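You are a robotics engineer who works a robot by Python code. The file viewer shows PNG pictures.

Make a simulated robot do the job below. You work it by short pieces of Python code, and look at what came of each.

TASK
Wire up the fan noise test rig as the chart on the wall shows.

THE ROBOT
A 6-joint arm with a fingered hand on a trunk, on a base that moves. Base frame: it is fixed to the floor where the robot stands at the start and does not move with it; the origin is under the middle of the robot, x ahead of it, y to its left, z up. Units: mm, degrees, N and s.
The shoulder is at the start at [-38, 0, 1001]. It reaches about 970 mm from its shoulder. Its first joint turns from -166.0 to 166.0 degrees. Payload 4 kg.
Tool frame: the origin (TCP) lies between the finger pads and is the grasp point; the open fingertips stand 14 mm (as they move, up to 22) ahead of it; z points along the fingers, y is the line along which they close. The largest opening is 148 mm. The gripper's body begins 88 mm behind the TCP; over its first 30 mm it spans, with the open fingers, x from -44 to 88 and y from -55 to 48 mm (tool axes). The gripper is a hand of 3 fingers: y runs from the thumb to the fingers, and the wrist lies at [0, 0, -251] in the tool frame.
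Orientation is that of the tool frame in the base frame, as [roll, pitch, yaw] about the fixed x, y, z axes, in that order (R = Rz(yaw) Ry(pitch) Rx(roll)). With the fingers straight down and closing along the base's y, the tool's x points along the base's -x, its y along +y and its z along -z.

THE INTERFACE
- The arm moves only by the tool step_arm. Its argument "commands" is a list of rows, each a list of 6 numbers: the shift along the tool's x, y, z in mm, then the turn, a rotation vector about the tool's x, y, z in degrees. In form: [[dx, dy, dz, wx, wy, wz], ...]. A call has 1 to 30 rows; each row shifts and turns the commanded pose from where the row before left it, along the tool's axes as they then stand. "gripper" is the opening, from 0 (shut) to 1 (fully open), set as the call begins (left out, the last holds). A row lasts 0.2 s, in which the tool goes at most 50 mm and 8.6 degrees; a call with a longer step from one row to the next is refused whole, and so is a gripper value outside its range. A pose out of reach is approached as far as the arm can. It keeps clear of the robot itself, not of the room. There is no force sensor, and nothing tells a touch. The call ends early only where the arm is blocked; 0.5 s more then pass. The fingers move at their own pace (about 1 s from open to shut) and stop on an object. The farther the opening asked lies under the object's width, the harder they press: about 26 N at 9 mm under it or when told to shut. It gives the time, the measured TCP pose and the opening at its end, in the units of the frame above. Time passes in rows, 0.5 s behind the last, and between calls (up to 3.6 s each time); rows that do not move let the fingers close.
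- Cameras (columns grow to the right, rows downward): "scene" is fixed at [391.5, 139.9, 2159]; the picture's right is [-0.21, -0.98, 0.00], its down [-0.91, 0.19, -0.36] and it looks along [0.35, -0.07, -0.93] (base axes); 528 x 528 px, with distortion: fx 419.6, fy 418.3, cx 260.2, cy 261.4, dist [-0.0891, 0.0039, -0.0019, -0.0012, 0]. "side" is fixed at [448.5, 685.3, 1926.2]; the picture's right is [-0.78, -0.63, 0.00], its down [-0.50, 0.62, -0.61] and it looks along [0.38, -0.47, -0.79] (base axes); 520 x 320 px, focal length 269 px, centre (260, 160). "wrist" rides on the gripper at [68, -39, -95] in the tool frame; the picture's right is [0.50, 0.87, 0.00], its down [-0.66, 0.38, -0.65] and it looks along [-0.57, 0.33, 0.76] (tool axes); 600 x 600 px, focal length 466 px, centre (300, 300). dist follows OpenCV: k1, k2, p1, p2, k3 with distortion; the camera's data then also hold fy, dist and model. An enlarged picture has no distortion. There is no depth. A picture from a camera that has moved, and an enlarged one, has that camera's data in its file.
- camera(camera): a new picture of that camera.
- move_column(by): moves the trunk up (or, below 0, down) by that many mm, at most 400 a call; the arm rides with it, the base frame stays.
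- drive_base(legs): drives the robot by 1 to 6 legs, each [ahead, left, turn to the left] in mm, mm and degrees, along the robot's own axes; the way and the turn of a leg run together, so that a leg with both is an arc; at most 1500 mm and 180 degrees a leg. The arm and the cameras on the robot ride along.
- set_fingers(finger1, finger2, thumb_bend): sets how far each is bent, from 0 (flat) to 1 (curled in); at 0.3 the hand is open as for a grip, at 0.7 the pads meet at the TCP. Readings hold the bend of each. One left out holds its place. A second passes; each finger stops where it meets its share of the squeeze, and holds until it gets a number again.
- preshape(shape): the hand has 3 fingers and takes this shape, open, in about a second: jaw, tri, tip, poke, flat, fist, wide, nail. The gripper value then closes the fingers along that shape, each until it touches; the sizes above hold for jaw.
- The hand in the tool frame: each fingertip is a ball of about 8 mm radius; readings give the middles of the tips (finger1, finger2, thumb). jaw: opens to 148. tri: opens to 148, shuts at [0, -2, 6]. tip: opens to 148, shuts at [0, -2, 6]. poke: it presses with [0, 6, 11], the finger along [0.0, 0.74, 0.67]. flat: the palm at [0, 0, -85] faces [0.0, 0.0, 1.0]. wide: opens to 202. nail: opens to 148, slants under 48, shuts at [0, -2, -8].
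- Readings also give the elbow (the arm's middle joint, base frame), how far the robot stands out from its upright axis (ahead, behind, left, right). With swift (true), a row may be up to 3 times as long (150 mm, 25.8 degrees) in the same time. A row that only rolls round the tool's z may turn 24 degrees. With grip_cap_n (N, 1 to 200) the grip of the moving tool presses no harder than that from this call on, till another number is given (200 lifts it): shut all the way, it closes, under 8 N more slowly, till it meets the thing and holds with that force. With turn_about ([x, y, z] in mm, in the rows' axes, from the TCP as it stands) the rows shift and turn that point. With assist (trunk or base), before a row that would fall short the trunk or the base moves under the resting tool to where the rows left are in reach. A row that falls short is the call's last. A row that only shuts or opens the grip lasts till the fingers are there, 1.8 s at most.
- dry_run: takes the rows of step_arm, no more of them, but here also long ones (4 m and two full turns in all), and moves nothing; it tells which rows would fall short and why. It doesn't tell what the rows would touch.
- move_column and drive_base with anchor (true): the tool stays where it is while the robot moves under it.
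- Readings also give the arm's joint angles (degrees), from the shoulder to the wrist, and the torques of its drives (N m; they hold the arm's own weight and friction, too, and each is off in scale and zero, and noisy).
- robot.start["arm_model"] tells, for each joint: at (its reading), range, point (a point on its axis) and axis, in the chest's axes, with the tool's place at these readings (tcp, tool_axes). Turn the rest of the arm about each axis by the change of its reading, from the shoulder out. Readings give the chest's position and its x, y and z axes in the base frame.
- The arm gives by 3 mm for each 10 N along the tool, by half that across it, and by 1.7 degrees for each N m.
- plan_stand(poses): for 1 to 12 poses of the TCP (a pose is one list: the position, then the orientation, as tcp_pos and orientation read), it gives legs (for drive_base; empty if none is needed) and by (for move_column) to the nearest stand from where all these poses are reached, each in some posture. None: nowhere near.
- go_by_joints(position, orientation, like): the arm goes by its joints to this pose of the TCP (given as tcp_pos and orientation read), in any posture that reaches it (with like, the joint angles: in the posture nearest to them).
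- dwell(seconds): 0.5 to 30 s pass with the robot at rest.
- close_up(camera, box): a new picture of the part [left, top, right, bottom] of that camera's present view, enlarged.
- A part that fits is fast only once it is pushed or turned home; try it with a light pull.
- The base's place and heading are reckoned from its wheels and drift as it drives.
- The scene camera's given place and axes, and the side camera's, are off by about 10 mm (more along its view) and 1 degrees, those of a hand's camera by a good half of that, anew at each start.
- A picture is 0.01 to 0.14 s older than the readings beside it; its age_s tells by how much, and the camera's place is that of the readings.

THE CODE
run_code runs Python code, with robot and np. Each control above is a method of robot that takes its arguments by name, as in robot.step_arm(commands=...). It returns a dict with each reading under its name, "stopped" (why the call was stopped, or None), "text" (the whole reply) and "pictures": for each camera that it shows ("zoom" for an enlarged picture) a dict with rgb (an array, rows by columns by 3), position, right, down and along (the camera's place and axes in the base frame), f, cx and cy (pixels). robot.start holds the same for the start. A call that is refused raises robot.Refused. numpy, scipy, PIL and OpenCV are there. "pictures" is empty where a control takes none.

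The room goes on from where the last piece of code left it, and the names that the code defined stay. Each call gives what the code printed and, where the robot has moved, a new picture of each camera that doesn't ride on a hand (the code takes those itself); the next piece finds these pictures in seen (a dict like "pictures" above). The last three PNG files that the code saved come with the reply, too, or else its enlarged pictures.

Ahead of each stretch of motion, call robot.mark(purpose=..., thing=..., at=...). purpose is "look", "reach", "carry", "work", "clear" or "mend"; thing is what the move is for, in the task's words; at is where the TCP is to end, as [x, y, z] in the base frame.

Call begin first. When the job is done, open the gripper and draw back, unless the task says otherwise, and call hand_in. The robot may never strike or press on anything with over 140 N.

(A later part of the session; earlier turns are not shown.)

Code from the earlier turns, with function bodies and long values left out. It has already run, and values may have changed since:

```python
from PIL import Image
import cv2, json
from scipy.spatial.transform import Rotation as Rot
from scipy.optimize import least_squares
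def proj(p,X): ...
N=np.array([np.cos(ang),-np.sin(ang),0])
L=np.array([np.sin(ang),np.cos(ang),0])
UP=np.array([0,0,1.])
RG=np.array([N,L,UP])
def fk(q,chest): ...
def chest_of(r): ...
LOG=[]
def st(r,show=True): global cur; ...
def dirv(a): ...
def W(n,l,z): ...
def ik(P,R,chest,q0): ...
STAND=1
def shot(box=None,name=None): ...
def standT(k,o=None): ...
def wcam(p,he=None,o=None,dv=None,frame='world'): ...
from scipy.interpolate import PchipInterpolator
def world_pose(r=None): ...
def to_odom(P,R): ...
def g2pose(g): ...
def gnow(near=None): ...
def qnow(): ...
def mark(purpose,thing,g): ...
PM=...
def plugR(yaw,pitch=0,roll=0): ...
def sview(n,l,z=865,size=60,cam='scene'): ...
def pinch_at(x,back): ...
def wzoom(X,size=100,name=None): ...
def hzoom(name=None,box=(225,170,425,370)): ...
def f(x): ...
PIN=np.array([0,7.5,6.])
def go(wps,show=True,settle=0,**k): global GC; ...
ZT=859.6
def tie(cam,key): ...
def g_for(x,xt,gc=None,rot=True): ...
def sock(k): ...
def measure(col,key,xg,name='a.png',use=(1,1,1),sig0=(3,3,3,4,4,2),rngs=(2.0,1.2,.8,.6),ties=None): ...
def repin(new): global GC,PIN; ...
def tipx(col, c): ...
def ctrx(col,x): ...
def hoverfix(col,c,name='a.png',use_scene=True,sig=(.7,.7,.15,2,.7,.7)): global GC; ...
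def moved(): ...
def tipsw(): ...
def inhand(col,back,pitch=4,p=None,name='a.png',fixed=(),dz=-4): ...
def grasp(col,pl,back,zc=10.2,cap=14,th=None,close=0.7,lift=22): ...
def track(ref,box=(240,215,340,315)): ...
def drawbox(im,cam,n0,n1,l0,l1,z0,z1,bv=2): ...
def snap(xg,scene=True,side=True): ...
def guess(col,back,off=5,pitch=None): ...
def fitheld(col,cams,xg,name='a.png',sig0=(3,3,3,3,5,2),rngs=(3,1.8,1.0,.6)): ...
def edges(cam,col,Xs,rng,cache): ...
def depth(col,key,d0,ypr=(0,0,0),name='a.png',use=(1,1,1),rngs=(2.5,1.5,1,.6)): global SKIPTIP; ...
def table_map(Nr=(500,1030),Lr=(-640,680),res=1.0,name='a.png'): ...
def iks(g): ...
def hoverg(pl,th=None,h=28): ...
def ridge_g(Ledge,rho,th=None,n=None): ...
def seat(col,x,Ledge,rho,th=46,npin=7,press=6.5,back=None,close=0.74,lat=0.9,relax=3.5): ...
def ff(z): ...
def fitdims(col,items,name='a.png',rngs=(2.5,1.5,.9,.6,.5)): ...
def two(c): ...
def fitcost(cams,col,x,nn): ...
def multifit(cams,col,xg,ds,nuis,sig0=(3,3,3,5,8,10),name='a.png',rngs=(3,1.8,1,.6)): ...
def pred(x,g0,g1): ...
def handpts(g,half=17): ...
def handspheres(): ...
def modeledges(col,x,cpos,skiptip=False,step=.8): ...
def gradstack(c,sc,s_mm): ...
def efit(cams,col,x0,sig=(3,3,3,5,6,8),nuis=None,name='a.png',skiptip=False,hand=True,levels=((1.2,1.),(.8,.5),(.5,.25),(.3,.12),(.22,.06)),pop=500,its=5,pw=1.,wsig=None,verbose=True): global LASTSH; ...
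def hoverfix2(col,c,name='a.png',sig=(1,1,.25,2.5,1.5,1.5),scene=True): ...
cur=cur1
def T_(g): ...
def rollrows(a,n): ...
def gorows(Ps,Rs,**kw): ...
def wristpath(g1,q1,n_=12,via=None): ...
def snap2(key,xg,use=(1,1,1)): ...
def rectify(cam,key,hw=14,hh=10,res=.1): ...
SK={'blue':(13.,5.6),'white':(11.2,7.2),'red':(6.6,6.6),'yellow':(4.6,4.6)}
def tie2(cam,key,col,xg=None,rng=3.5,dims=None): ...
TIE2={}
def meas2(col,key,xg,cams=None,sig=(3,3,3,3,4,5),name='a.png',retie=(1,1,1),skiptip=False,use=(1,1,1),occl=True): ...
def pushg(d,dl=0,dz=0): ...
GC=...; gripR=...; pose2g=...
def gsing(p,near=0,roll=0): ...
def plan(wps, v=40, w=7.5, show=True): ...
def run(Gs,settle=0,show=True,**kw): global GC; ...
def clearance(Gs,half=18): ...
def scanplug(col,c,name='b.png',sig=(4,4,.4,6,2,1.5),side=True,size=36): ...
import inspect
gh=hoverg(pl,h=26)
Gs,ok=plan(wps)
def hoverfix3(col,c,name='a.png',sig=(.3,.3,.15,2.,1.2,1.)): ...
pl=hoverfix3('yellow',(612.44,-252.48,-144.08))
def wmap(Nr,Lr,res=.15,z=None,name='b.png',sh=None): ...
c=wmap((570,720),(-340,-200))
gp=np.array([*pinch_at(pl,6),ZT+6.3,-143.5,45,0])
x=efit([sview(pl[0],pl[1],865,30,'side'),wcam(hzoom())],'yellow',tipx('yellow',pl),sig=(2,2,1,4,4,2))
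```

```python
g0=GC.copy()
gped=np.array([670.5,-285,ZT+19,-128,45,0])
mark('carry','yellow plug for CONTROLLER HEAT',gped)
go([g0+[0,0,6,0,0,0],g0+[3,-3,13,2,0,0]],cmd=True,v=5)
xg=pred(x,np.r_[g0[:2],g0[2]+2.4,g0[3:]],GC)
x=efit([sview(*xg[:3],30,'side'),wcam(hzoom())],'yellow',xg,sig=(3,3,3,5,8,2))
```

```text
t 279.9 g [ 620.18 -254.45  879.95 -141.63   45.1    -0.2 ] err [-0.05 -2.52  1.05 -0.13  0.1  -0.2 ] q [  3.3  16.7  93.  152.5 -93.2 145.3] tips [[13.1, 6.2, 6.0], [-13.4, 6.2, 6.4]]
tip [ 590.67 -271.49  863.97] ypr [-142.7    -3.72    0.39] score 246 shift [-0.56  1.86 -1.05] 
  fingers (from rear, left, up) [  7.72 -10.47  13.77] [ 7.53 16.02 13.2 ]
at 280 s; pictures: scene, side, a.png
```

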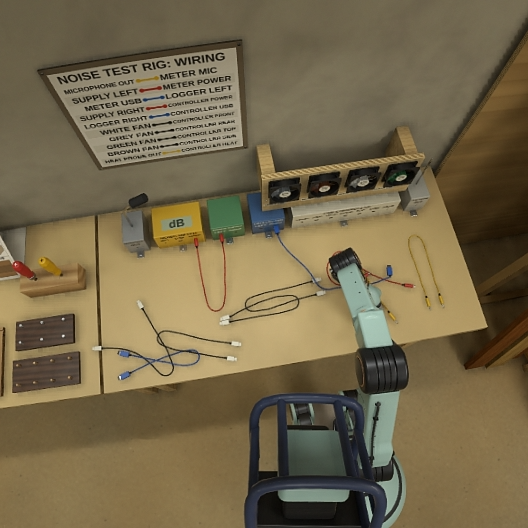

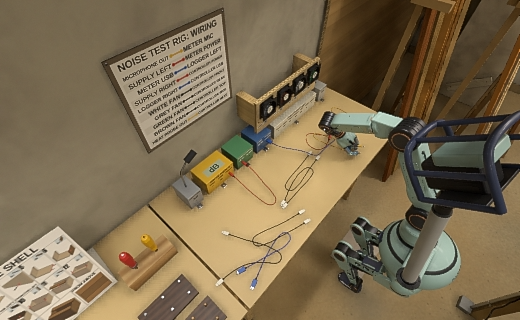

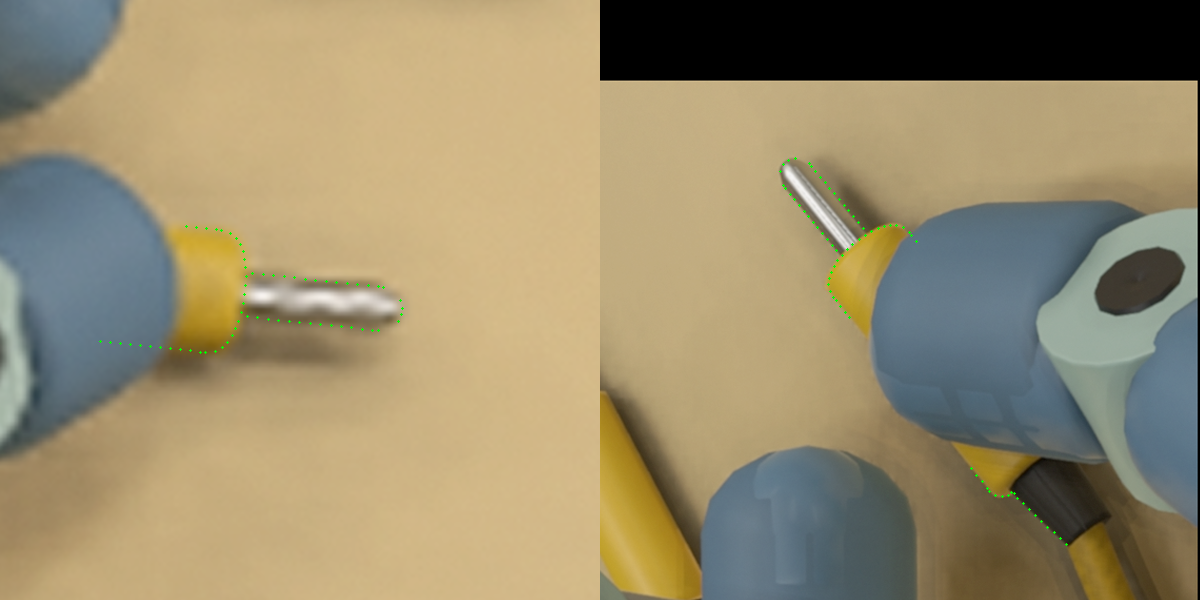

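```python
def fing(b1,b2=None,show=True):
    st(robot.set_fingers(finger1=b1,finger2=b1 if b2 is None else b2),False)
    if show: print('t',cur['time'],'bend',cur['bend'][:2],cur['fingertips'][:2])
def pinloc(col,x,sh=None):
    # nominal pinch point of the hand in the plug's frame (from rear, left, up)
    g=gnow(GC[3]);p=g[:3]+(LASTSH if sh is None else sh)
    return (p-x[:3])@(RG@plugR(*x[3:]))+[PM[col]['b'][0]+PM[col]['t'][0],0,0]
print(pinloc('yellow',x),gnow()[:3]+LASTSH-[0,0,ZT])
pl=ctrx('yellow',x);g=gnow(GC[3]);GC[:3]=g[:3]+[LASTSH[0],LASTSH[1],-.5]
gp=np.array([*pinch_at(pl,6),ZT+8.0,-142.7,45,0]);print(GC,gp)
mark('mend','yellow plug for CONTROLLER HEAT',gp)
fing(.662)
go([gp+[0,0,7,0,0,0],gp],cmd=True,v=6,grip_cap_n=200)
x=efit([sview(pl[0],pl[1],865,30,'side'),wcam(hzoom())],'yellow',tipx('yellow',pl),sig=(1,1,.3,3,2,2));print(pinloc('yellow',x))
```

```text
[ 6.62  2.6  12.64] [ 619.62 -252.59   19.3 ]
[ 619.62 -252.59  879.45 -141.5    45.      0.  ] [ 617.72 -250.89  867.6  -142.7    45.      0.  ]
t 280.9 bend [0.66, 0.66] [[13.4, 7.5, 6.8], [-13.4, 7.7, 5.7]]
t 282.0 g [ 617.98 -250.6   867.35 -142.63   45.2    -0.1 ] err [ 0.26  0.29 -0.25  0.07  0.2  -0.1 ] q [  3.3  17.6  93.6 153.1 -92.3 146.8] tips [[13.4, 7.1, 6.2], [-13.4, 6.7, 6.4]]
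tip [ 590.31 -271.81  863.55] ypr [-143.41   -2.02    0.25] score 465 shift [-0.13  0.16  0.06] 
  fingers (from rear, left, up) [  7.64 -14.13   2.88] [ 7.7  12.68  2.86]
[ 7.04 -0.73  2.63]
at 282 s; pictures: scene, side, a.png
```

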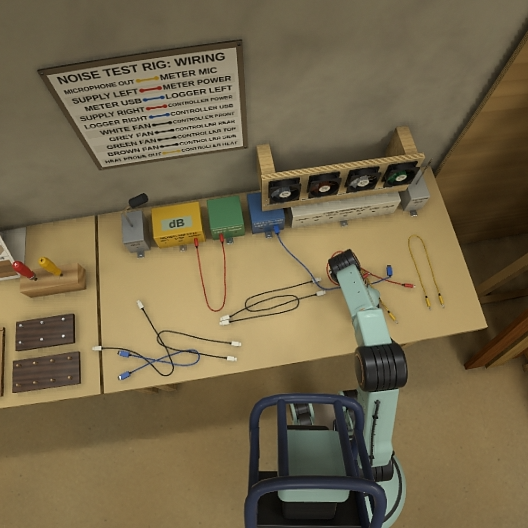

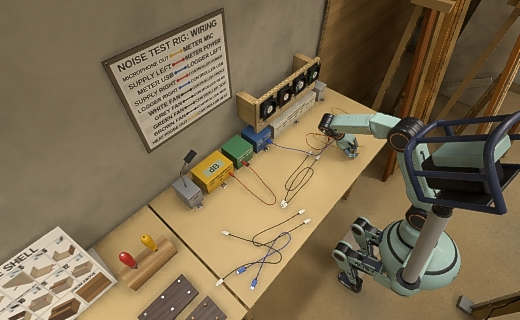

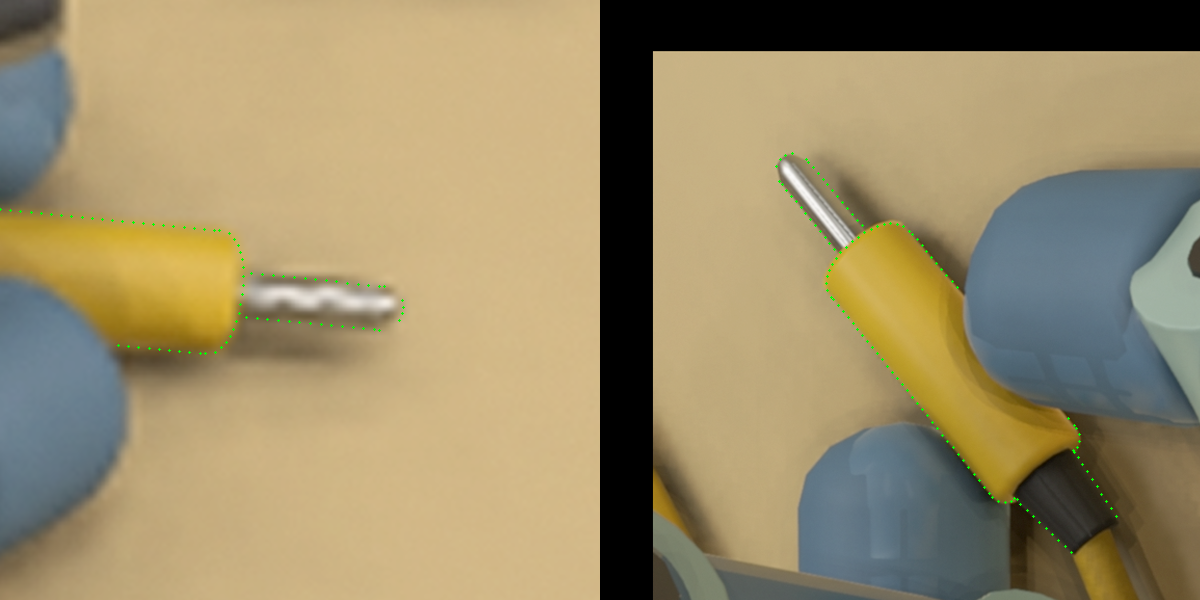

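```python
fing(.69)
g0=GC.copy()
go([g0+[0,0,4,0,0,0],g0+[2,-2,12,1.5,0,0]],cmd=True,v=5)
xg=pred(x,g0,GC)
x=efit([sview(*xg[:3],30,'side'),wcam(hzoom())],'yellow',xg,sig=(3,3,3,5,8,2));print(cur['bend'])
```

```text
t 283.1 bend [0.67, 0.68] [[11.1, 8.0, 5.3], [-10.1, 7.1, 6.8]]
t 284.4 g [ 620.74 -253.4   878.95 -141.23   45.     -0.2 ] err [ 1.02 -0.51 -0.65 -0.03  0.   -0.2 ] q [  3.2  16.6  93.2 152.3 -93.  145.3] tips [[10.0, -6.1, 6.0], [-8.6, -6.1, 4.9]]
tip [ 591.57 -275.47  861.32] ypr [-137.72  -21.63    0.62] score 70 shift [-0.75  0.79 -0.61] 
  fingers (from rear, left, up) [ 6.69 -8.17 14.78] [ 6.76 10.45 15.38]
[0.71, 0.71, 1.0]
at 284 s; pictures: scene, side, a.png
```

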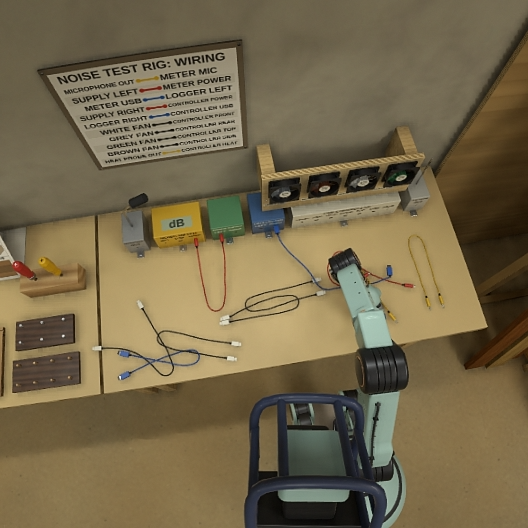

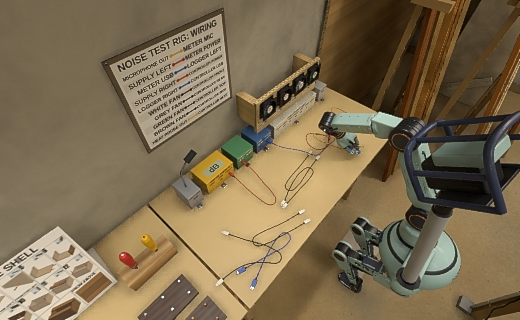

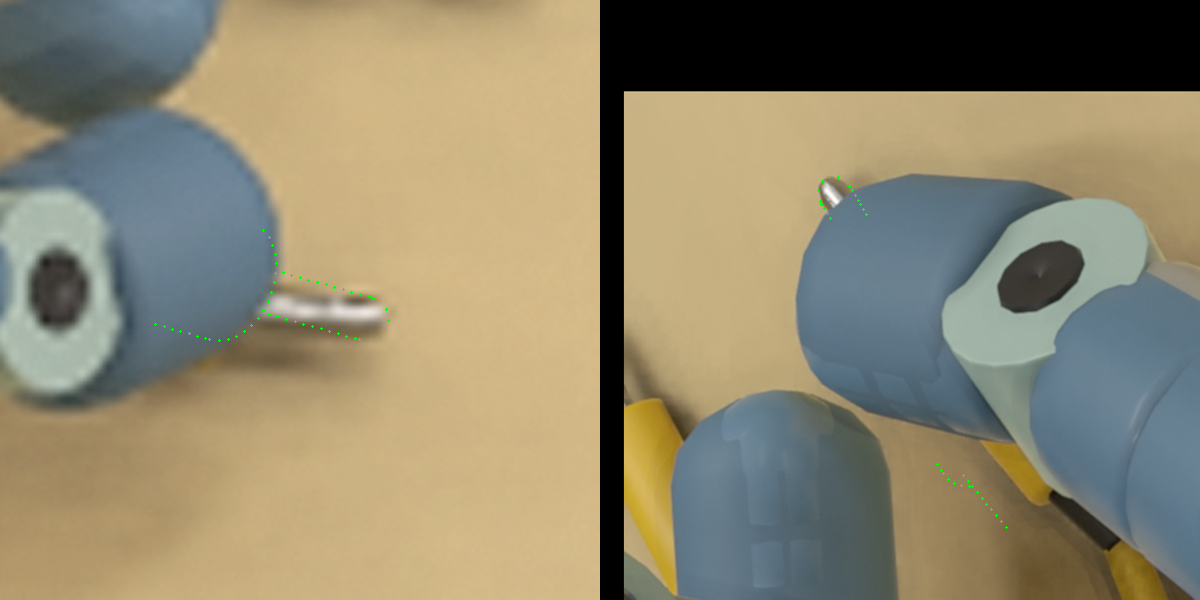

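```python
import linecache,re
ks=sorted([k for k in linecache.cache if re.fullmatch(r'code\d+',k)],key=lambda k:int(k[4:]));print(len(ks),ks[:3],ks[-3:])
n=0
for k in ks:
    Ls=[l.strip()[:170] for l in linecache.cache[k][2] if re.search(r'set_fingers|preshape|gripper=|grip_cap_n',l)]
    if Ls:
        print(k,' | '.join(Ls));n+=1
    if n>26: break
for r in LOG[:9]: print(r['time'],r['bend'],r['fingertips'],r['stopped'],r['text'].split('\n')[0][:150])
```

```text
189 ['code0', 'code1', 'code2'] ['code186', 'code187', 'code188']
code18 r=st(robot.set_fingers(finger1=0.85,finger2=0.6,thumb_bend=0.6))
code24 r=st(robot.set_fingers(finger1=1.0))
code27 r=st(robot.set_fingers(finger2=0.6,thumb_bend=0.6))
code28 r=st(robot.set_fingers(thumb_bend=0.55))
code29 r=st(robot.set_fingers(finger1=0.6)) | r=st(robot.set_fingers(thumb_bend=1.0))
code33 kw={a:k.pop(a) for a in ('grip_cap_n','gripper') if a in k}
code37 r=st(robot.set_fingers(finger1=0.63,finger2=0.63))
code39 r=st(robot.set_fingers(finger1=0.7,finger2=0.7));print(gnow(),cur['joint torques'])
code44 r=st(robot.set_fingers(finger1=0.63,finger2=0.63))
code45 kw={a:k.pop(a) for a in ('grip_cap_n','gripper') if a in k} | go([(*pinch_at(pl,9),895,pl[2],TH),(*pp,ZT+16,pl[2],TH)],v=25,settle=1,grip_cap_n=7)
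code46 r=st(robot.set_fingers(finger1=0.665,finger2=0.665));print(gnow(),cur['joint torques'])
code48 r=st(robot.set_fingers(finger1=0.635,finger2=0.635)) | go([(*pp,ZT+14,pl[2],TH),(*pp,ZT+6,pl[2],TH)],v=10,settle=1,grip_cap_n=10) | r=st(robot.set_fingers(finger1=0.69,finger2=0.69));print(gnow(),cur['joint torques'])
code51 r=st(robot.set_fingers(finger1=0.63,finger2=0.63))
code52 r=st(robot.step_arm(commands=rows,grip_cap_n=200));GC=gT.copy();print(gnow(),GC)
code57 go([(GC[0],GC[1]-.7,ZT+9.6,GC[3],TH)],cmd=True,grip_cap_n=14) | r=st(robot.set_fingers(finger1=0.7,finger2=0.7));print(gnow(),cur['joint torques'])
code65 r=st(robot.preshape(shape='nail')) | r=st(robot.step_arm(commands=[[0]*6],gripper=0.15))
code66 r=st(robot.step_arm(commands=[[0]*6],gripper=0.18)) | r=st(robot.set_fingers(thumb_bend=1.0))
code69 go([(GC[0]-.4,GC[1]-.2,ZT+9.6,GC[3],THN)],cmd=True,grip_cap_n=16) | r=st(robot.set_fingers(finger1=0.8,finger2=0.8));print(gnow(),cur['joint torques'])
code71 r=st(robot.set_fingers(finger1=0.625,finger2=0.625))
code72 go([(*pp,ZT+zc,pl[2],th)],cmd=True,v=9,grip_cap_n=cap) | r=st(robot.set_fingers(finger1=close,finger2=close),False);print('closed',r['bend'],r['fingertips'][:2],gnow(GC[3])-GC)
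code76 r=st(robot.set_fingers(finger1=0.625,finger2=0.625))
code78 go([g1+np.r_[dn*6,0,0,0]],cmd=True,v=2,settle=1,grip_cap_n=4)
code79 go([GC-np.r_[dn*3,0,0,0]],cmd=True,grip_cap_n=20) | r=st(robot.set_fingers(finger1=0.72,finger2=0.72))
code87 r=st(robot.set_fingers(finger1=0.63,finger2=0.63))
code88 go([GC+[-.5,0,-3.6,0,0,0]],cmd=True,grip_cap_n=10) | r=st(robot.set_fingers(finger1=0.74,finger2=0.74)) | go([GC+[0,0,4.5,0,0,0]],cmd=True,v=2,settle=2,grip_cap_n=200);print(cur['bend'])
code89 r=st(robot.set_fingers(finger1=0.74,finger2=0.74))
code95 r=st(robot.set_fingers(finger1=OPEN,finger2=OPEN),False)
1.3 [0.64, 0.56, 0.6] [[15.3, 10.0, 7.1], [-27.1, 15.2, 8.6], [-0.2, -32.7, 9.0]] None time: 1.3
1.8 [0.79, 0.6, 0.6] [[-6.0, -3.0, -5.9], [-22.7, 12.5, 6.1], [-0.4, -27.2, 5.9]] None time: 1.8
3.1 [0.96, 0.6, 0.39] [[-19.0, -11.5, -36.5], [-22.7, 12.5, 6.1], [1.0, -21.7, 2.1]] None time: 3.1
5.4 [1.0, 0.6, 0.61] [[-17.9, -11.3, -44.6], [-22.7, 12.5, 6.1], [-0.1, -18.4, -1.3]] None time: 5.4
6.2 [1.0, 0.6, 0.61] [[-17.9, -11.3, -44.6], [-22.7, 12.5, 6.1], [-0.1, -18.4, -1.3]] None time: 6.2
7.8 [1.0, 0.6, 0.61] [[-17.9, -11.3, -44.6], [-22.7, 12.5, 6.1], [-0.1, -18.4, -1.3]] None time: 7.8
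8.8 [1.0, 0.6, 0.57] [[-17.9, -11.3, -44.6], [-22.7, 12.5, 6.1], [0.4, -27.1, -1.1]] None time: 8.8
10.0 [0.73, 0.6, 0.56] [[8.1, 4.3, -6.0], [-22.7, 12.5, 6.1], [0.4, -27.1, -1.1]] None time: 10.0
11.3 [0.6, 0.6, 1.0] [[23.3, 13.1, 7.1], [-22.7, 12.5, 6.1], [-0.2, 26.6, -33.7]] None time: 11.3
at 284 s; pictures: none, as the robot has not moved
```

```python
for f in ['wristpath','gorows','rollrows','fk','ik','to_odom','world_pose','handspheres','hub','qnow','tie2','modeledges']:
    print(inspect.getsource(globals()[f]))
print(robot.start['arm_model']);print(SK,TIE2)
```

```text
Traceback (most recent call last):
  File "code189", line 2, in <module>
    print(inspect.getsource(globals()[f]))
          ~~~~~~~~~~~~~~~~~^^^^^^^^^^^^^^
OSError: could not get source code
at 284 s; pictures: none, as the robot has not moved
```

```python
gripR_T,pose2g_T,PIN_T,handpts_T,handspheres_T=gripR,pose2g,PIN.copy(),handpts,handspheres
P0,R0=g2pose(GC)
def gripR(yaw,th,roll=0):
    f=np.cos(np.radians(yaw))*N+np.sin(np.radians(yaw))*L;s=np.cross(UP,f);t=np.radians(th)
    return Rot.from_rotvec(f*np.radians(roll)).as_matrix()@np.c_[-(np.cos(t)*f+np.sin(t)*UP),s,-np.cos(t)*UP+np.sin(t)*f]
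def pose2g(P,R,near=None):
    s=R[:,1];f=np.cross(s,UP);f/=np.linalg.norm(f);yaw=np.degrees(np.arctan2(f@L,f@N))
    if near is not None: yaw+=360*np.round((near-yaw)/360)
    roll=np.degrees(np.arcsin(s[2]));z=Rot.from_rotvec(-f*np.radians(roll)).apply(R[:,2])
    return np.r_[RG@(P+R@PIN),yaw,np.degrees(np.arctan2(z@f,-z[2])),roll]
PIN=np.array([0,-12.5,1.]);TH=33
GC=pose2g(P0,R0,-200);print(GC,np.abs(g2pose(GC)[1]-R0).max())
pl=np.array([610.,-256.,-142.]);gh=np.array([*pinch_at(pl,14),ZT+34,pl[2],TH,0]);print(iks(gh))
ch=chest_of(cur);Rz,t=standT(STAND)
qa,_=ik(*to_odom(P0,R0),ch,qnow());qb,_=ik(*to_odom(*g2pose(gh)),ch,np.array([3,15,90,-28,85,55.]))
def wristq(Xw,q): 
    return least_squares(lambda a:Rz@fk(np.r_[a,q[3:]],ch)[2][4]+t-Xw,q[:3]).x
qm=(qa+qb)/2;qm[:3]=wristq(W(660,-175,1150),qm)
q1=qa+(qb-qa)*.06;q1[:3]=wristq(W(752,-140,1110),q1)
q3=qa+(qb-qa)*.88;q3[3]-=12;q3[:3]=wristq(W(715,-170,1165),q3)
F=PchipInterpolator([0,.12,.5,.82,1],[qa,q1,qm,q3,qb]);ss=np.linspace(0,1,600);PR=[fk(F(s_),ch)[:2] for s_ in ss];PR=[(Rz@p+t,Rz@r) for p,r in PR]
c=np.r_[0,np.cumsum([max(np.linalg.norm(b[0]-a[0])/45,np.degrees(Rot.from_matrix(a[1].T@b[1]).magnitude())/8.2) for a,b in zip(PR[:-1],PR[1:])])];print(qa.round(),qb.round(),c[-1])
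def hp(P,R):
    o=[((26,15,6),10),((-26,15,6),10),((0,-45,3),10),((45,26,-39),14),((-45,26,-39),14),((0,-58,-39),14),((72,-42,-103),22),((0,0,-115),50)]
    return [(RG@(P+R@np.array(p)),r) for p,r in o]
print('table',min(p[2]-r-ZT for a in PR for p,r in hp(*a)),'front',max(p[0]+r for a in PR for p,r in hp(*a)))
print(np.array([RG@a[0] for a in PR[::50]]).round())
```

```text
[ 611.45 -259.54  897.28  -51.2     0.    -45.  ] 1.1102230246251565e-16
[[7, 12, 94, -21, 86, 51], [7, 12, 94, 159, -86, -129]]
[  3.  16.  93. 152. -93. 145.] [  7.  12.  94. -21.  86.  51.] 37.934258496782
table 4.696191656929955 front 914.1577566459566
[[ 619. -254.  889.]
 [ 663. -279.  911.]
 [ 713. -312.  942.]
 [ 768. -345.  987.]
 [ 824. -345. 1035.]
 [ 865. -299. 1057.]
 [ 880. -229. 1042.]
 [ 869. -166. 1006.]
 [ 826. -154.  961.]
 [ 772. -196.  933.]
 [ 718. -232.  918.]
 [ 669. -251.  906.]]
at 284 s; pictures: none, as the robot has not moved
```

```python
def mkrows(n,F=F):
    wts=np.r_[.5,np.ones(n-3),.6,.3];cc=np.cumsum(wts)/wts.sum()*c[-1];sq=np.interp(cc,c,ss);Q=F(sq);pr=[fk(q,ch)[:2] for q in Q]
    Ps=[Rz@p+t for p,r in pr];Rs=[Rz@r for p,r in pr];Ps[-1],Rs[-1]=g2pose(gh);return Q,Ps,Rs
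for n in (40,41,42):
    Q,Ps,Rs=mkrows(n);rows=gorows(Ps,Rs);a=np.array(rows)
    k=list(range(27))+[31,35,n-1]
    d=robot.dry_run(commands=gorows([Ps[i] for i in k],[Rs[i] for i in k]))
    print(n,np.linalg.norm(a[:,:3],axis=1).max(),np.linalg.norm(a[:,3:],axis=1).max(),Q[16:23,4].round(1),d['text'][:400])
```

```text
40 35.51640002182091 8.100572406935203 [-12.3  -7.8  -3.5   0.8   4.9   9.   13. ] every row is in reach
fingertips at the last pose, as now bent (base frame): [[620.0, -285.0, 884.0], [608.0, -294.0, 895.0], [653.0, -305.0, 926.0]]
41 34.64308550778929 7.894967722543266 [-14.1  -9.8  -5.5  -1.3   2.8   6.8  10.7] every row is in reach
fingertips at the last pose, as now bent (base frame): [[620.0, -285.0, 884.0], [608.0, -294.0, 896.0], [653.0, -305.0, 927.0]]
42 33.81047506927402 7.699533057270421 [-15.9 -11.7  -7.5  -3.3   0.7   4.6   8.5] every row is in reach
fingertips at the last pose, as now bent (base frame): [[621.0, -285.0, 884.0], [608.0, -294.0, 895.0], [654.0, -305.0, 926.0]]
at 284 s; pictures: scene, side
```

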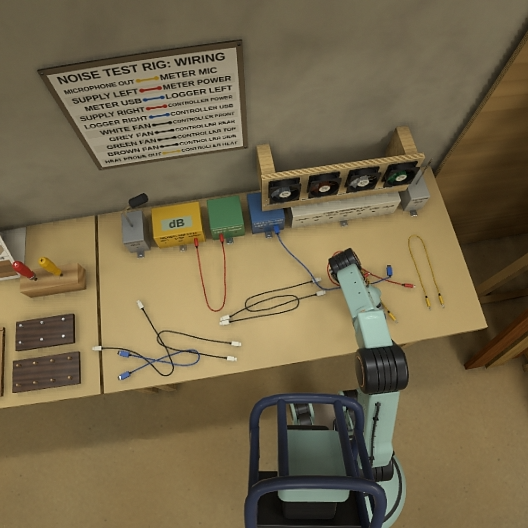

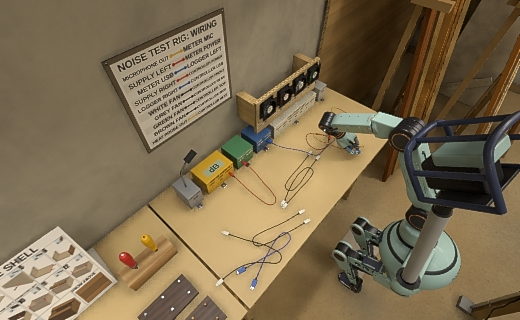

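```python
Q,Ps,Rs=mkrows(41);rows=gorows(Ps,Rs)
mark('mend','yellow plug for CONTROLLER HEAT',gh)
st(robot.set_fingers(finger1=.57,finger2=.57,thumb_bend=.48),False);print(cur['bend'],cur['fingertips'])
st(robot.step_arm(commands=rows[:28]),False);print(cur['stopped'],cur['text'].split('\n')[0],qnow(),Q[27].round(),cur['bend'],cur['fingertips'])
GC=pose2g(Ps[27],Rs[27],-90);print(GC,gnow(GC[3])-GC)
```

```text
[0.56, 0.56, 0.6] [[29.1, 16.9, 6.7], [-29.3, 17.1, 6.6], [0.0, -12.7, -5.4]]
None time: 291.7 [  8.6   0.5 100.4  24.5  30.4  79. ] [  8.   1. 100.  24.  30.  80.] [0.56, 0.56, 0.48] [[29.1, 16.9, 6.7], [-29.3, 17.1, 6.6], [-0.3, -48.5, 6.1]]
[ 839.74 -139.11  972.64 -189.89  -36.74  -13.82] [-1.25 -1.93 -0.62  0.28  0.01 -0.03]
at 292 s; pictures: scene, side
```

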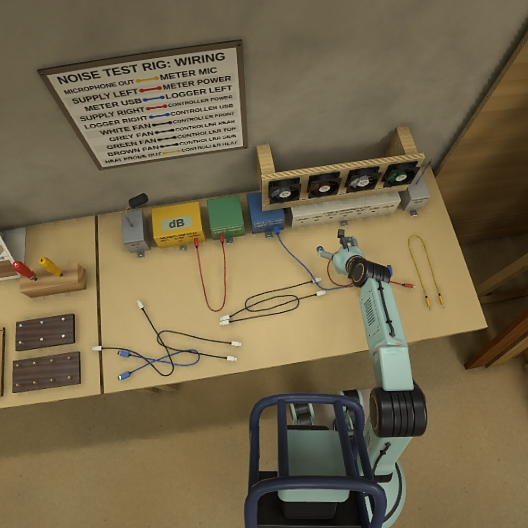

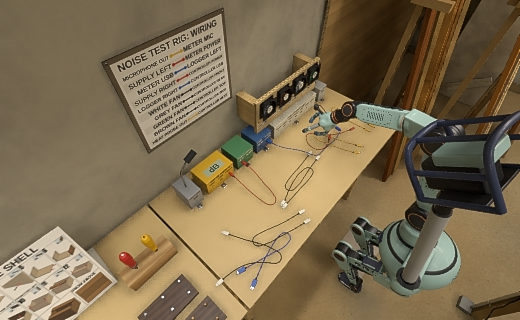

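```python
def fng(show=True,**k):
    st(robot.set_fingers(**{{'a':'finger1','b':'finger2','t':'thumb_bend'}[a]:v for a,v in k.items()}),False)
    if show: print('t',cur['time'],'bend',cur['bend'],cur['fingertips'],'w',cur['width'])
fng(a=.63,b=1.0)
st(robot.step_arm(commands=rows[28:]),False);GC=gh.copy();print(cur['stopped'],qnow(),cur['bend'],cur['fingertips'],gnow(GC[3])-GC)
fng(a=.735,t=.53)
p=shot([0,0,600,600]);Image.fromarray(p['rgb']).resize((1200,1200),Image.BICUBIC).save('a.png')
q=sview(625,-245,900,50,'side');Image.fromarray(q['rgb']).resize((1040,640),Image.BICUBIC).save('b.png')
```

```text
t 293.0 bend [0.63, 0.86, 0.48] [[17.2, 11.0, 5.8], [11.6, -7.8, -20.4], [-0.3, -48.5, 6.1]] w 46.5
None [  7.1  11.5  94.6 -21.5  85.3  50.7] [0.63, 1.0, 0.42] [[18.3, 9.4, 5.7], [18.0, -10.4, -45.0], [1.3, -37.1, 0.5]] [-0.51 -1.45  1.54  0.12  0.    0.08]
t 296.9 bend [0.73, 1.0, 0.54] [[2.6, 1.1, 1.9], [18.0, -10.4, -45.0], [0.3, -30.2, -1.4]] w 16.8
at 297 s; pictures: scene, side, a.png, b.png
```

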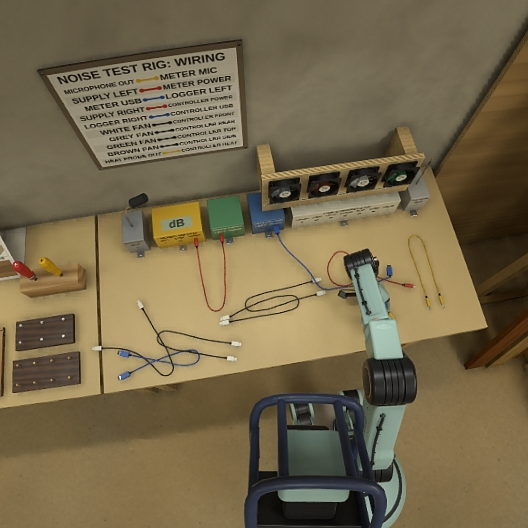

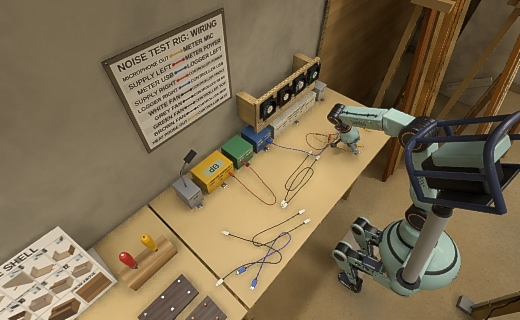

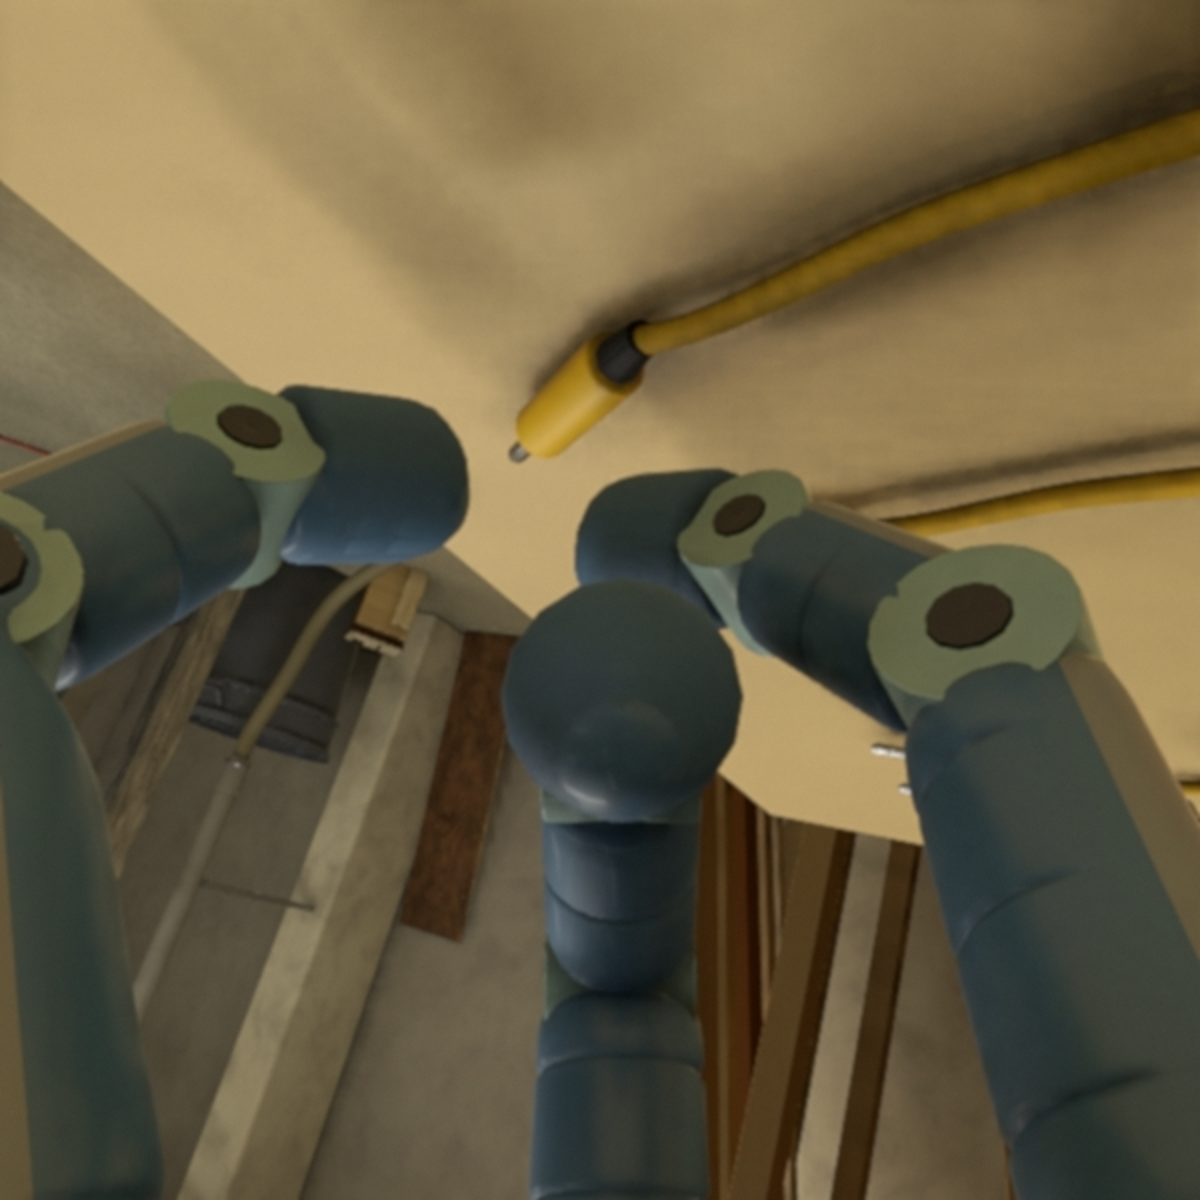

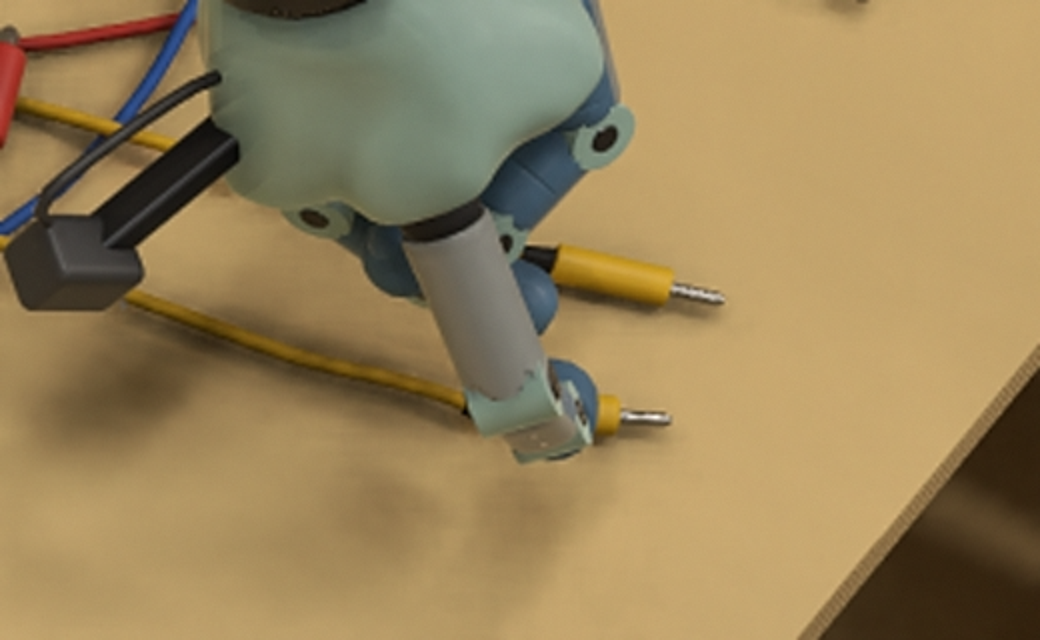

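```python
ct=wcam(p,frame='tool')
def rayplane(uv,n_,d_):
    r_=ct['along']+ct['right']*(uv[0]-ct['cx'])/ct['f']+ct['down']*(uv[1]-ct['cy'])/ct['f'];s_=(d_-ct['position']@n_)/(r_@n_);return ct['position']+r_*s_-n_*d_
t1=np.array([.5,-.866,0]);tt=np.array([1.,0,0])
for hw in (7,8):
    print('f1 dip',rayplane((738/2,513/2),t1,hw),'pip',rayplane((969/2,615/2),t1,hw+1),'th dip',rayplane((248/2,427/2),tt,hw))
c=np.array(p['rgb']).copy();im=cv2.resize(c,(1200,1200),interpolation=cv2.INTER_CUBIC)
for tp in np.array(cur['fingertips']):
    uv=proj(ct,tp)*2;dd=(tp-ct['position'])@ct['along'];cv2.circle(im,tuple(uv.round().astype(int).tolist()),int(8*ct['f']*2/dd),(0,255,0),1)
Image.fromarray(im[250:900,100:1000]).resize((1800,1300),Image.BICUBIC).save('a.png')
for r in LOG[-8:]: print(r['time'],r['bend'],r['fingertips'])
```

```text
f1 dip [17.7  10.22 -8.12] pip [ 33.79  19.51 -37.68] th dip [  0.   -48.28 -12.07]
f1 dip [17.96 10.37 -9.56] pip [ 33.79  19.51 -38.66] th dip [  0.   -48.15 -13.46]
282.0 [0.66, 0.67, 1.0] [[13.4, 7.1, 6.2], [-13.4, 6.7, 6.4], [0.3, 28.4, -39.5]]
283.1 [0.67, 0.68, 1.0] [[11.1, 8.0, 5.3], [-10.1, 7.1, 6.8], [0.3, 28.4, -39.5]]
284.4 [0.71, 0.71, 1.0] [[10.0, -6.1, 6.0], [-8.6, -6.1, 4.9], [-0.4, 28.2, -39.2]]
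285.7 [0.56, 0.56, 0.6] [[29.1, 16.9, 6.7], [-29.3, 17.1, 6.6], [0.0, -12.7, -5.4]]
291.7 [0.56, 0.56, 0.48] [[29.1, 16.9, 6.7], [-29.3, 17.1, 6.6], [-0.3, -48.5, 6.1]]
293.0 [0.63, 0.86, 0.48] [[17.2, 11.0, 5.8], [11.6, -7.8, -20.4], [-0.3, -48.5, 6.1]]
296.0 [0.63, 1.0, 0.42] [[18.3, 9.4, 5.7], [18.0, -10.4, -45.0], [1.3, -37.1, 0.5]]
296.9 [0.73, 1.0, 0.54] [[2.6, 1.1, 1.9], [18.0, -10.4, -45.0], [0.3, -30.2, -1.4]]
at 297 s; pictures: a.png
```

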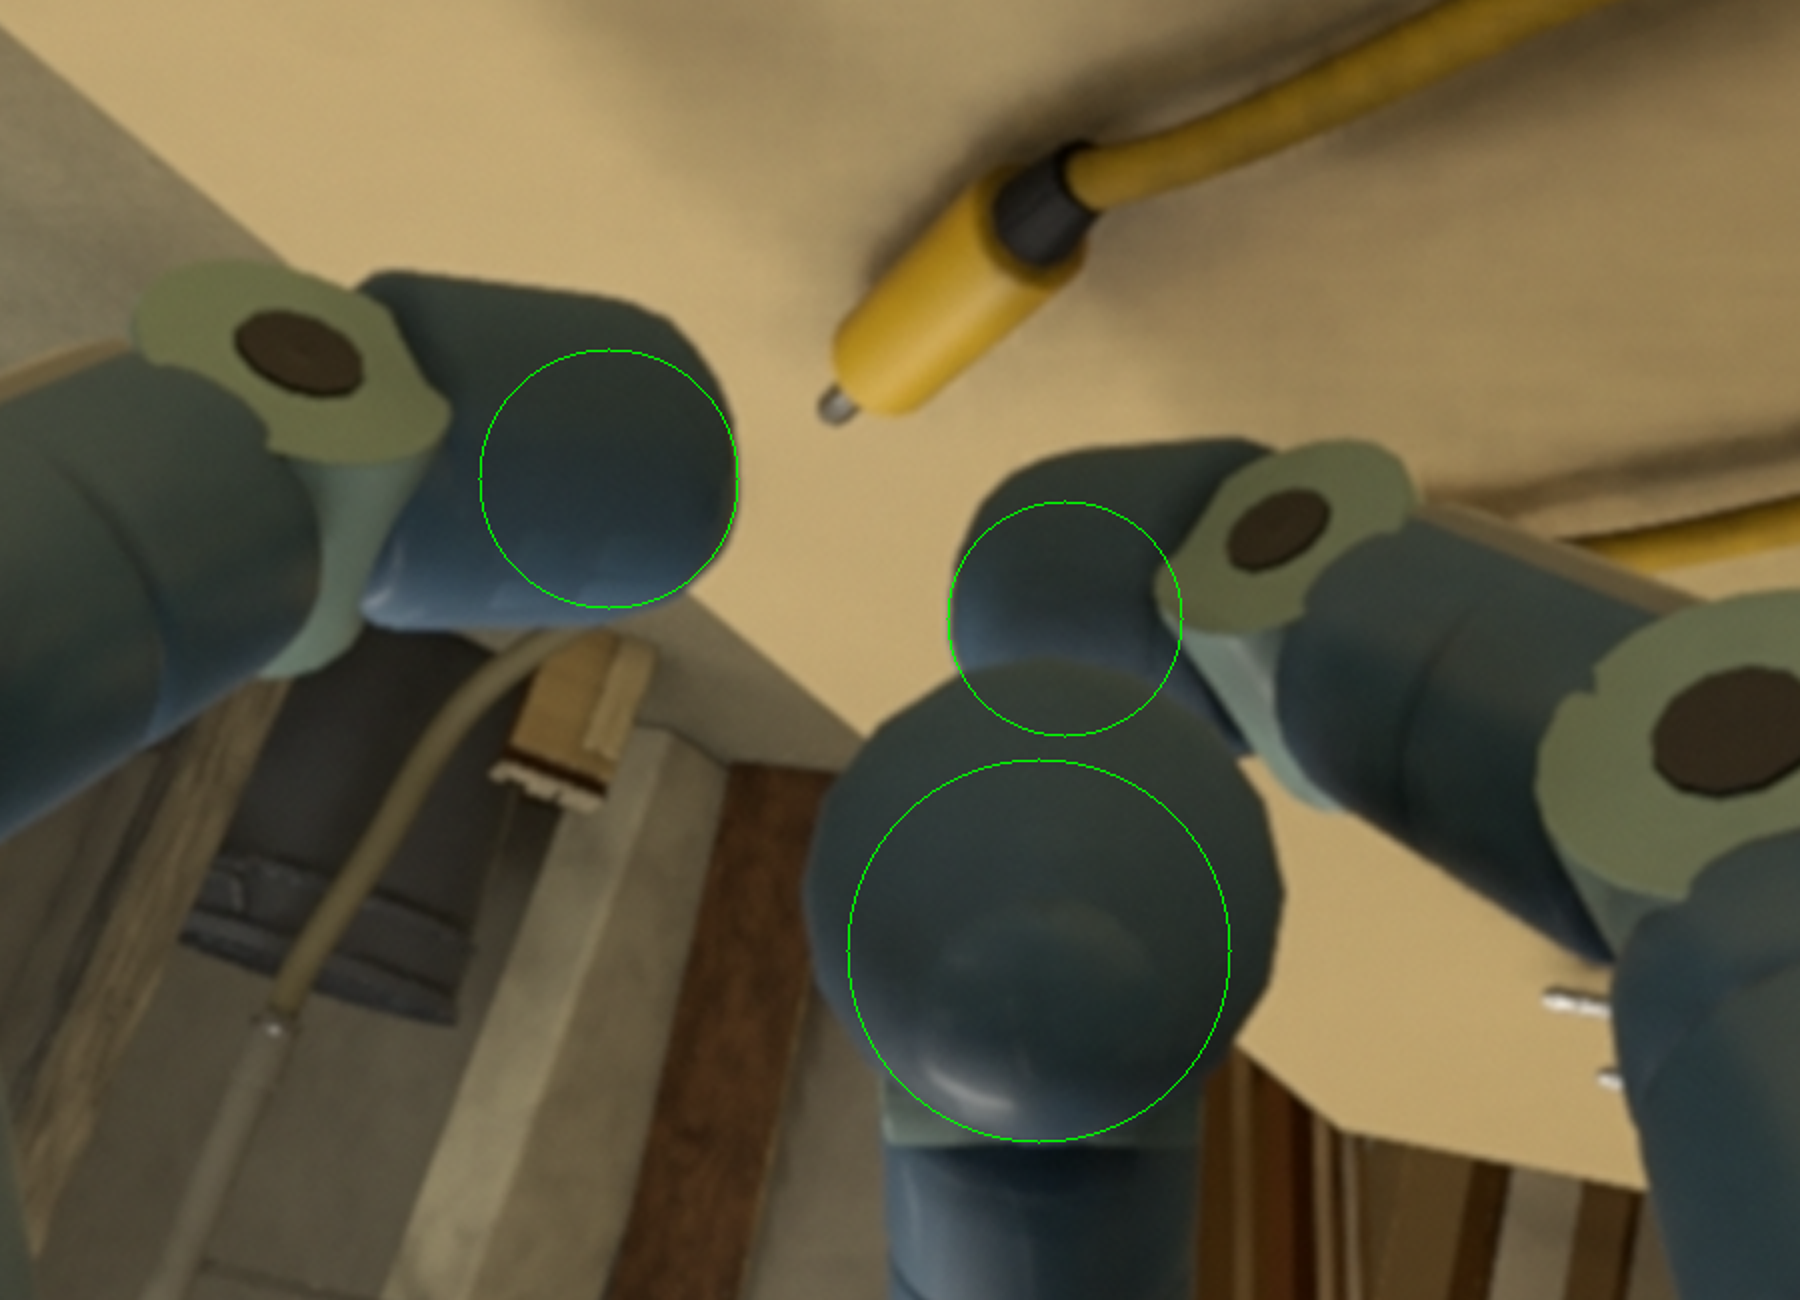

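```python
PIN=np.array([0,-12.5,1.]);P0,R0=g2pose(GC);PIN=np.array([-.3,-13.,-1.2]);GC=pose2g(P0,R0,GC[3]);TH=24
def tipsw():
    P,R=world_pose();return (np.array(cur['fingertips'])[[0,2]]@R.T+P)@RG.T
def chains(ft=None):
    ft=np.array(cur['fingertips']) if ft is None else np.array(ft,float);a,b,t_=ft
    return [(a+[1.2,.7,.3],a+[16,9.3,-10],np.array([34,19.5,-38.5])+(a-[2,1,1])*[.4,.4,0],np.array([33,19,-92.])),
            (b+[-1,.6,2],np.array([2,-1,-32.]),np.array([-27,15.5,-39.]),np.array([-33,19,-92.])),
            (t_+[0,-1.5,.3],t_+[0,-18,-11.4],np.array([0,-61+(t_[1]+30)*.55,-43]),np.array([0,-38,-92.]))]
def handspheres():
    P,R=world_pose();S_=[]
    for tp,dip,pip,base in chains():
        for a_,b_,r0,r1,n_ in ((tp,dip,10.6,11,4),(dip,pip,11,12,5),(pip,base,12,12,7)):
            for t_ in np.linspace(0,1,n_): S_.append(np.r_[P+R@(a_+(b_-a_)*t_),r0+(r1-r0)*t_])
    for az in (30,150,270): S_.append(np.r_[P+R@(dirv(az)*28-UP*112),23])
    for z_,r_ in ((-120,40),(-150,38),(-190,38),(-250,48)): S_.append(np.r_[P+R@(UP*z_),r_])
    return np.array(S_)
def handpts(g,half=None):
    P,R=g2pose(np.r_[g,np.zeros(6-len(g))]);o=[]
    for nm,c_ in zip(('f1','f2','th'),chains([(-.3,0,-1),(18,-10.4,-45),(0,-30,-1.4)])):
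        for k,p,r_ in zip(('tip','dip','pip','base'),c_,(8.5,9,11,15)): o.append((nm+k,p,r_))
    o+=[('cam',(72,-42,-103),20),('palm',(0,0,-115),46),('wrist',(0,0,-251),55)]
    return [(nm,RG@(P+R@np.array(p)),r_) for nm,p,r_ in o]
x=efit([sview(pl[0],pl[1],865,30,'side'),wcam(wzoom(W(pl[0],pl[1],866),170))],'yellow',tipx('yellow',pl),sig=(4,4,.2,4,1.,1),nuis=[0,1.5])
print(ctrx('yellow',x),x[2]-ZT,gnow(GC[3])[:3]+LASTSH-GC[:3])
print(clearance([np.r_[sock('c_heat')+[-20,0,2],0,24,0]]))
```

```text
tip [ 590.84 -273.76  864.12] ypr [-142.81   -0.95    0.41] score 371 shift [ 0.55  2.16 -1.48] 
  fingers (from rear, left, up) [-1.25 10.74 26.51] [ -0.58 -20.53  30.67]
[ 613.14 -256.83 -142.81] 4.5168436464226716 [ 0.51  0.72 -0.05]
[(np.float64(0.1), 'device', 'f2pip'), (np.float64(11.8), 'device', 'thtip'), (np.float64(12.5), 'device', 'f1tip'), (np.float64(16.1), 'device', 'thdip')]
at 297 s; pictures: a.png
```

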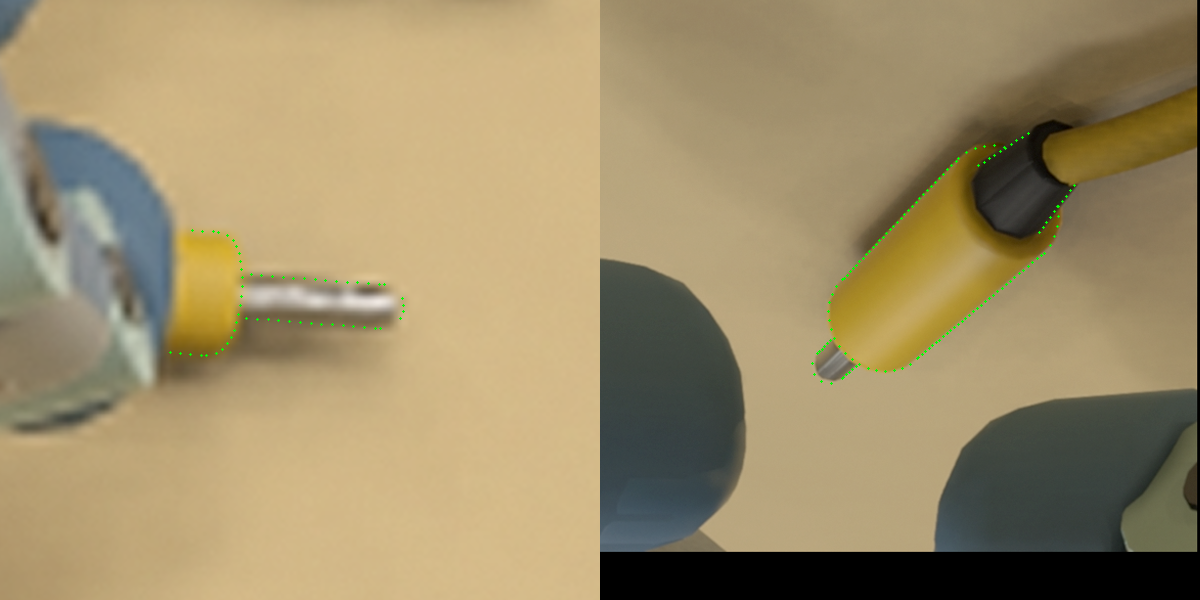

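```python
pl=ctrx('yellow',x);GC[:3]+=[.5,.7,0]
gp=np.array([*pinch_at(pl,5.5),ZT+8.3,pl[2],TH,0])
mark('reach','yellow plug for CONTROLLER HEAT',gp)
fng(a=.751)
go([gp+[1.5,1,9,0,1,0],gp],cmd=True,v=9,w=4,grip_cap_n=6);print(cur['fingertips'])
x=efit([sview(pl[0],pl[1],865,30,'side'),wcam(hzoom(box=(150,150,400,400)))],'yellow',tipx('yellow',pl),sig=(.5,.5,.2,2,1.,1),nuis=[0,1.5]);print(pinloc('yellow',x))
```

```text
t 297.8 bend [0.75, 1.0, 0.54] [[-0.9, -0.4, -1.0], [18.0, -10.4, -45.0], [0.3, -30.2, -1.4]] w 14.6
t 299.5 g [ 617.29 -255.35  867.16 -142.81   24.2    -0.18] err [-0.24 -1.84 -0.74 -0.    0.2  -0.18] q [ 11.6   9.1 100.5 -15.9  74.6  47.4] tips [[-1.0, -1.1, -0.9], [18.0, -10.4, -45.0]]
[[-1.0, -1.1, -0.9], [18.0, -10.4, -45.0], [-0.2, -27.2, -3.9]]
tip [ 590.73 -273.61  864.07] ypr [-143.09   -0.91   -0.38] score 337 shift [0.49 1.6  0.09] 
  fingers (from rear, left, up) [ 9.11 12.25  2.71] [  7.24 -13.86   5.  ]
[8.41 0.35 2.65]
at 299 s; pictures: scene, side, a.png
```

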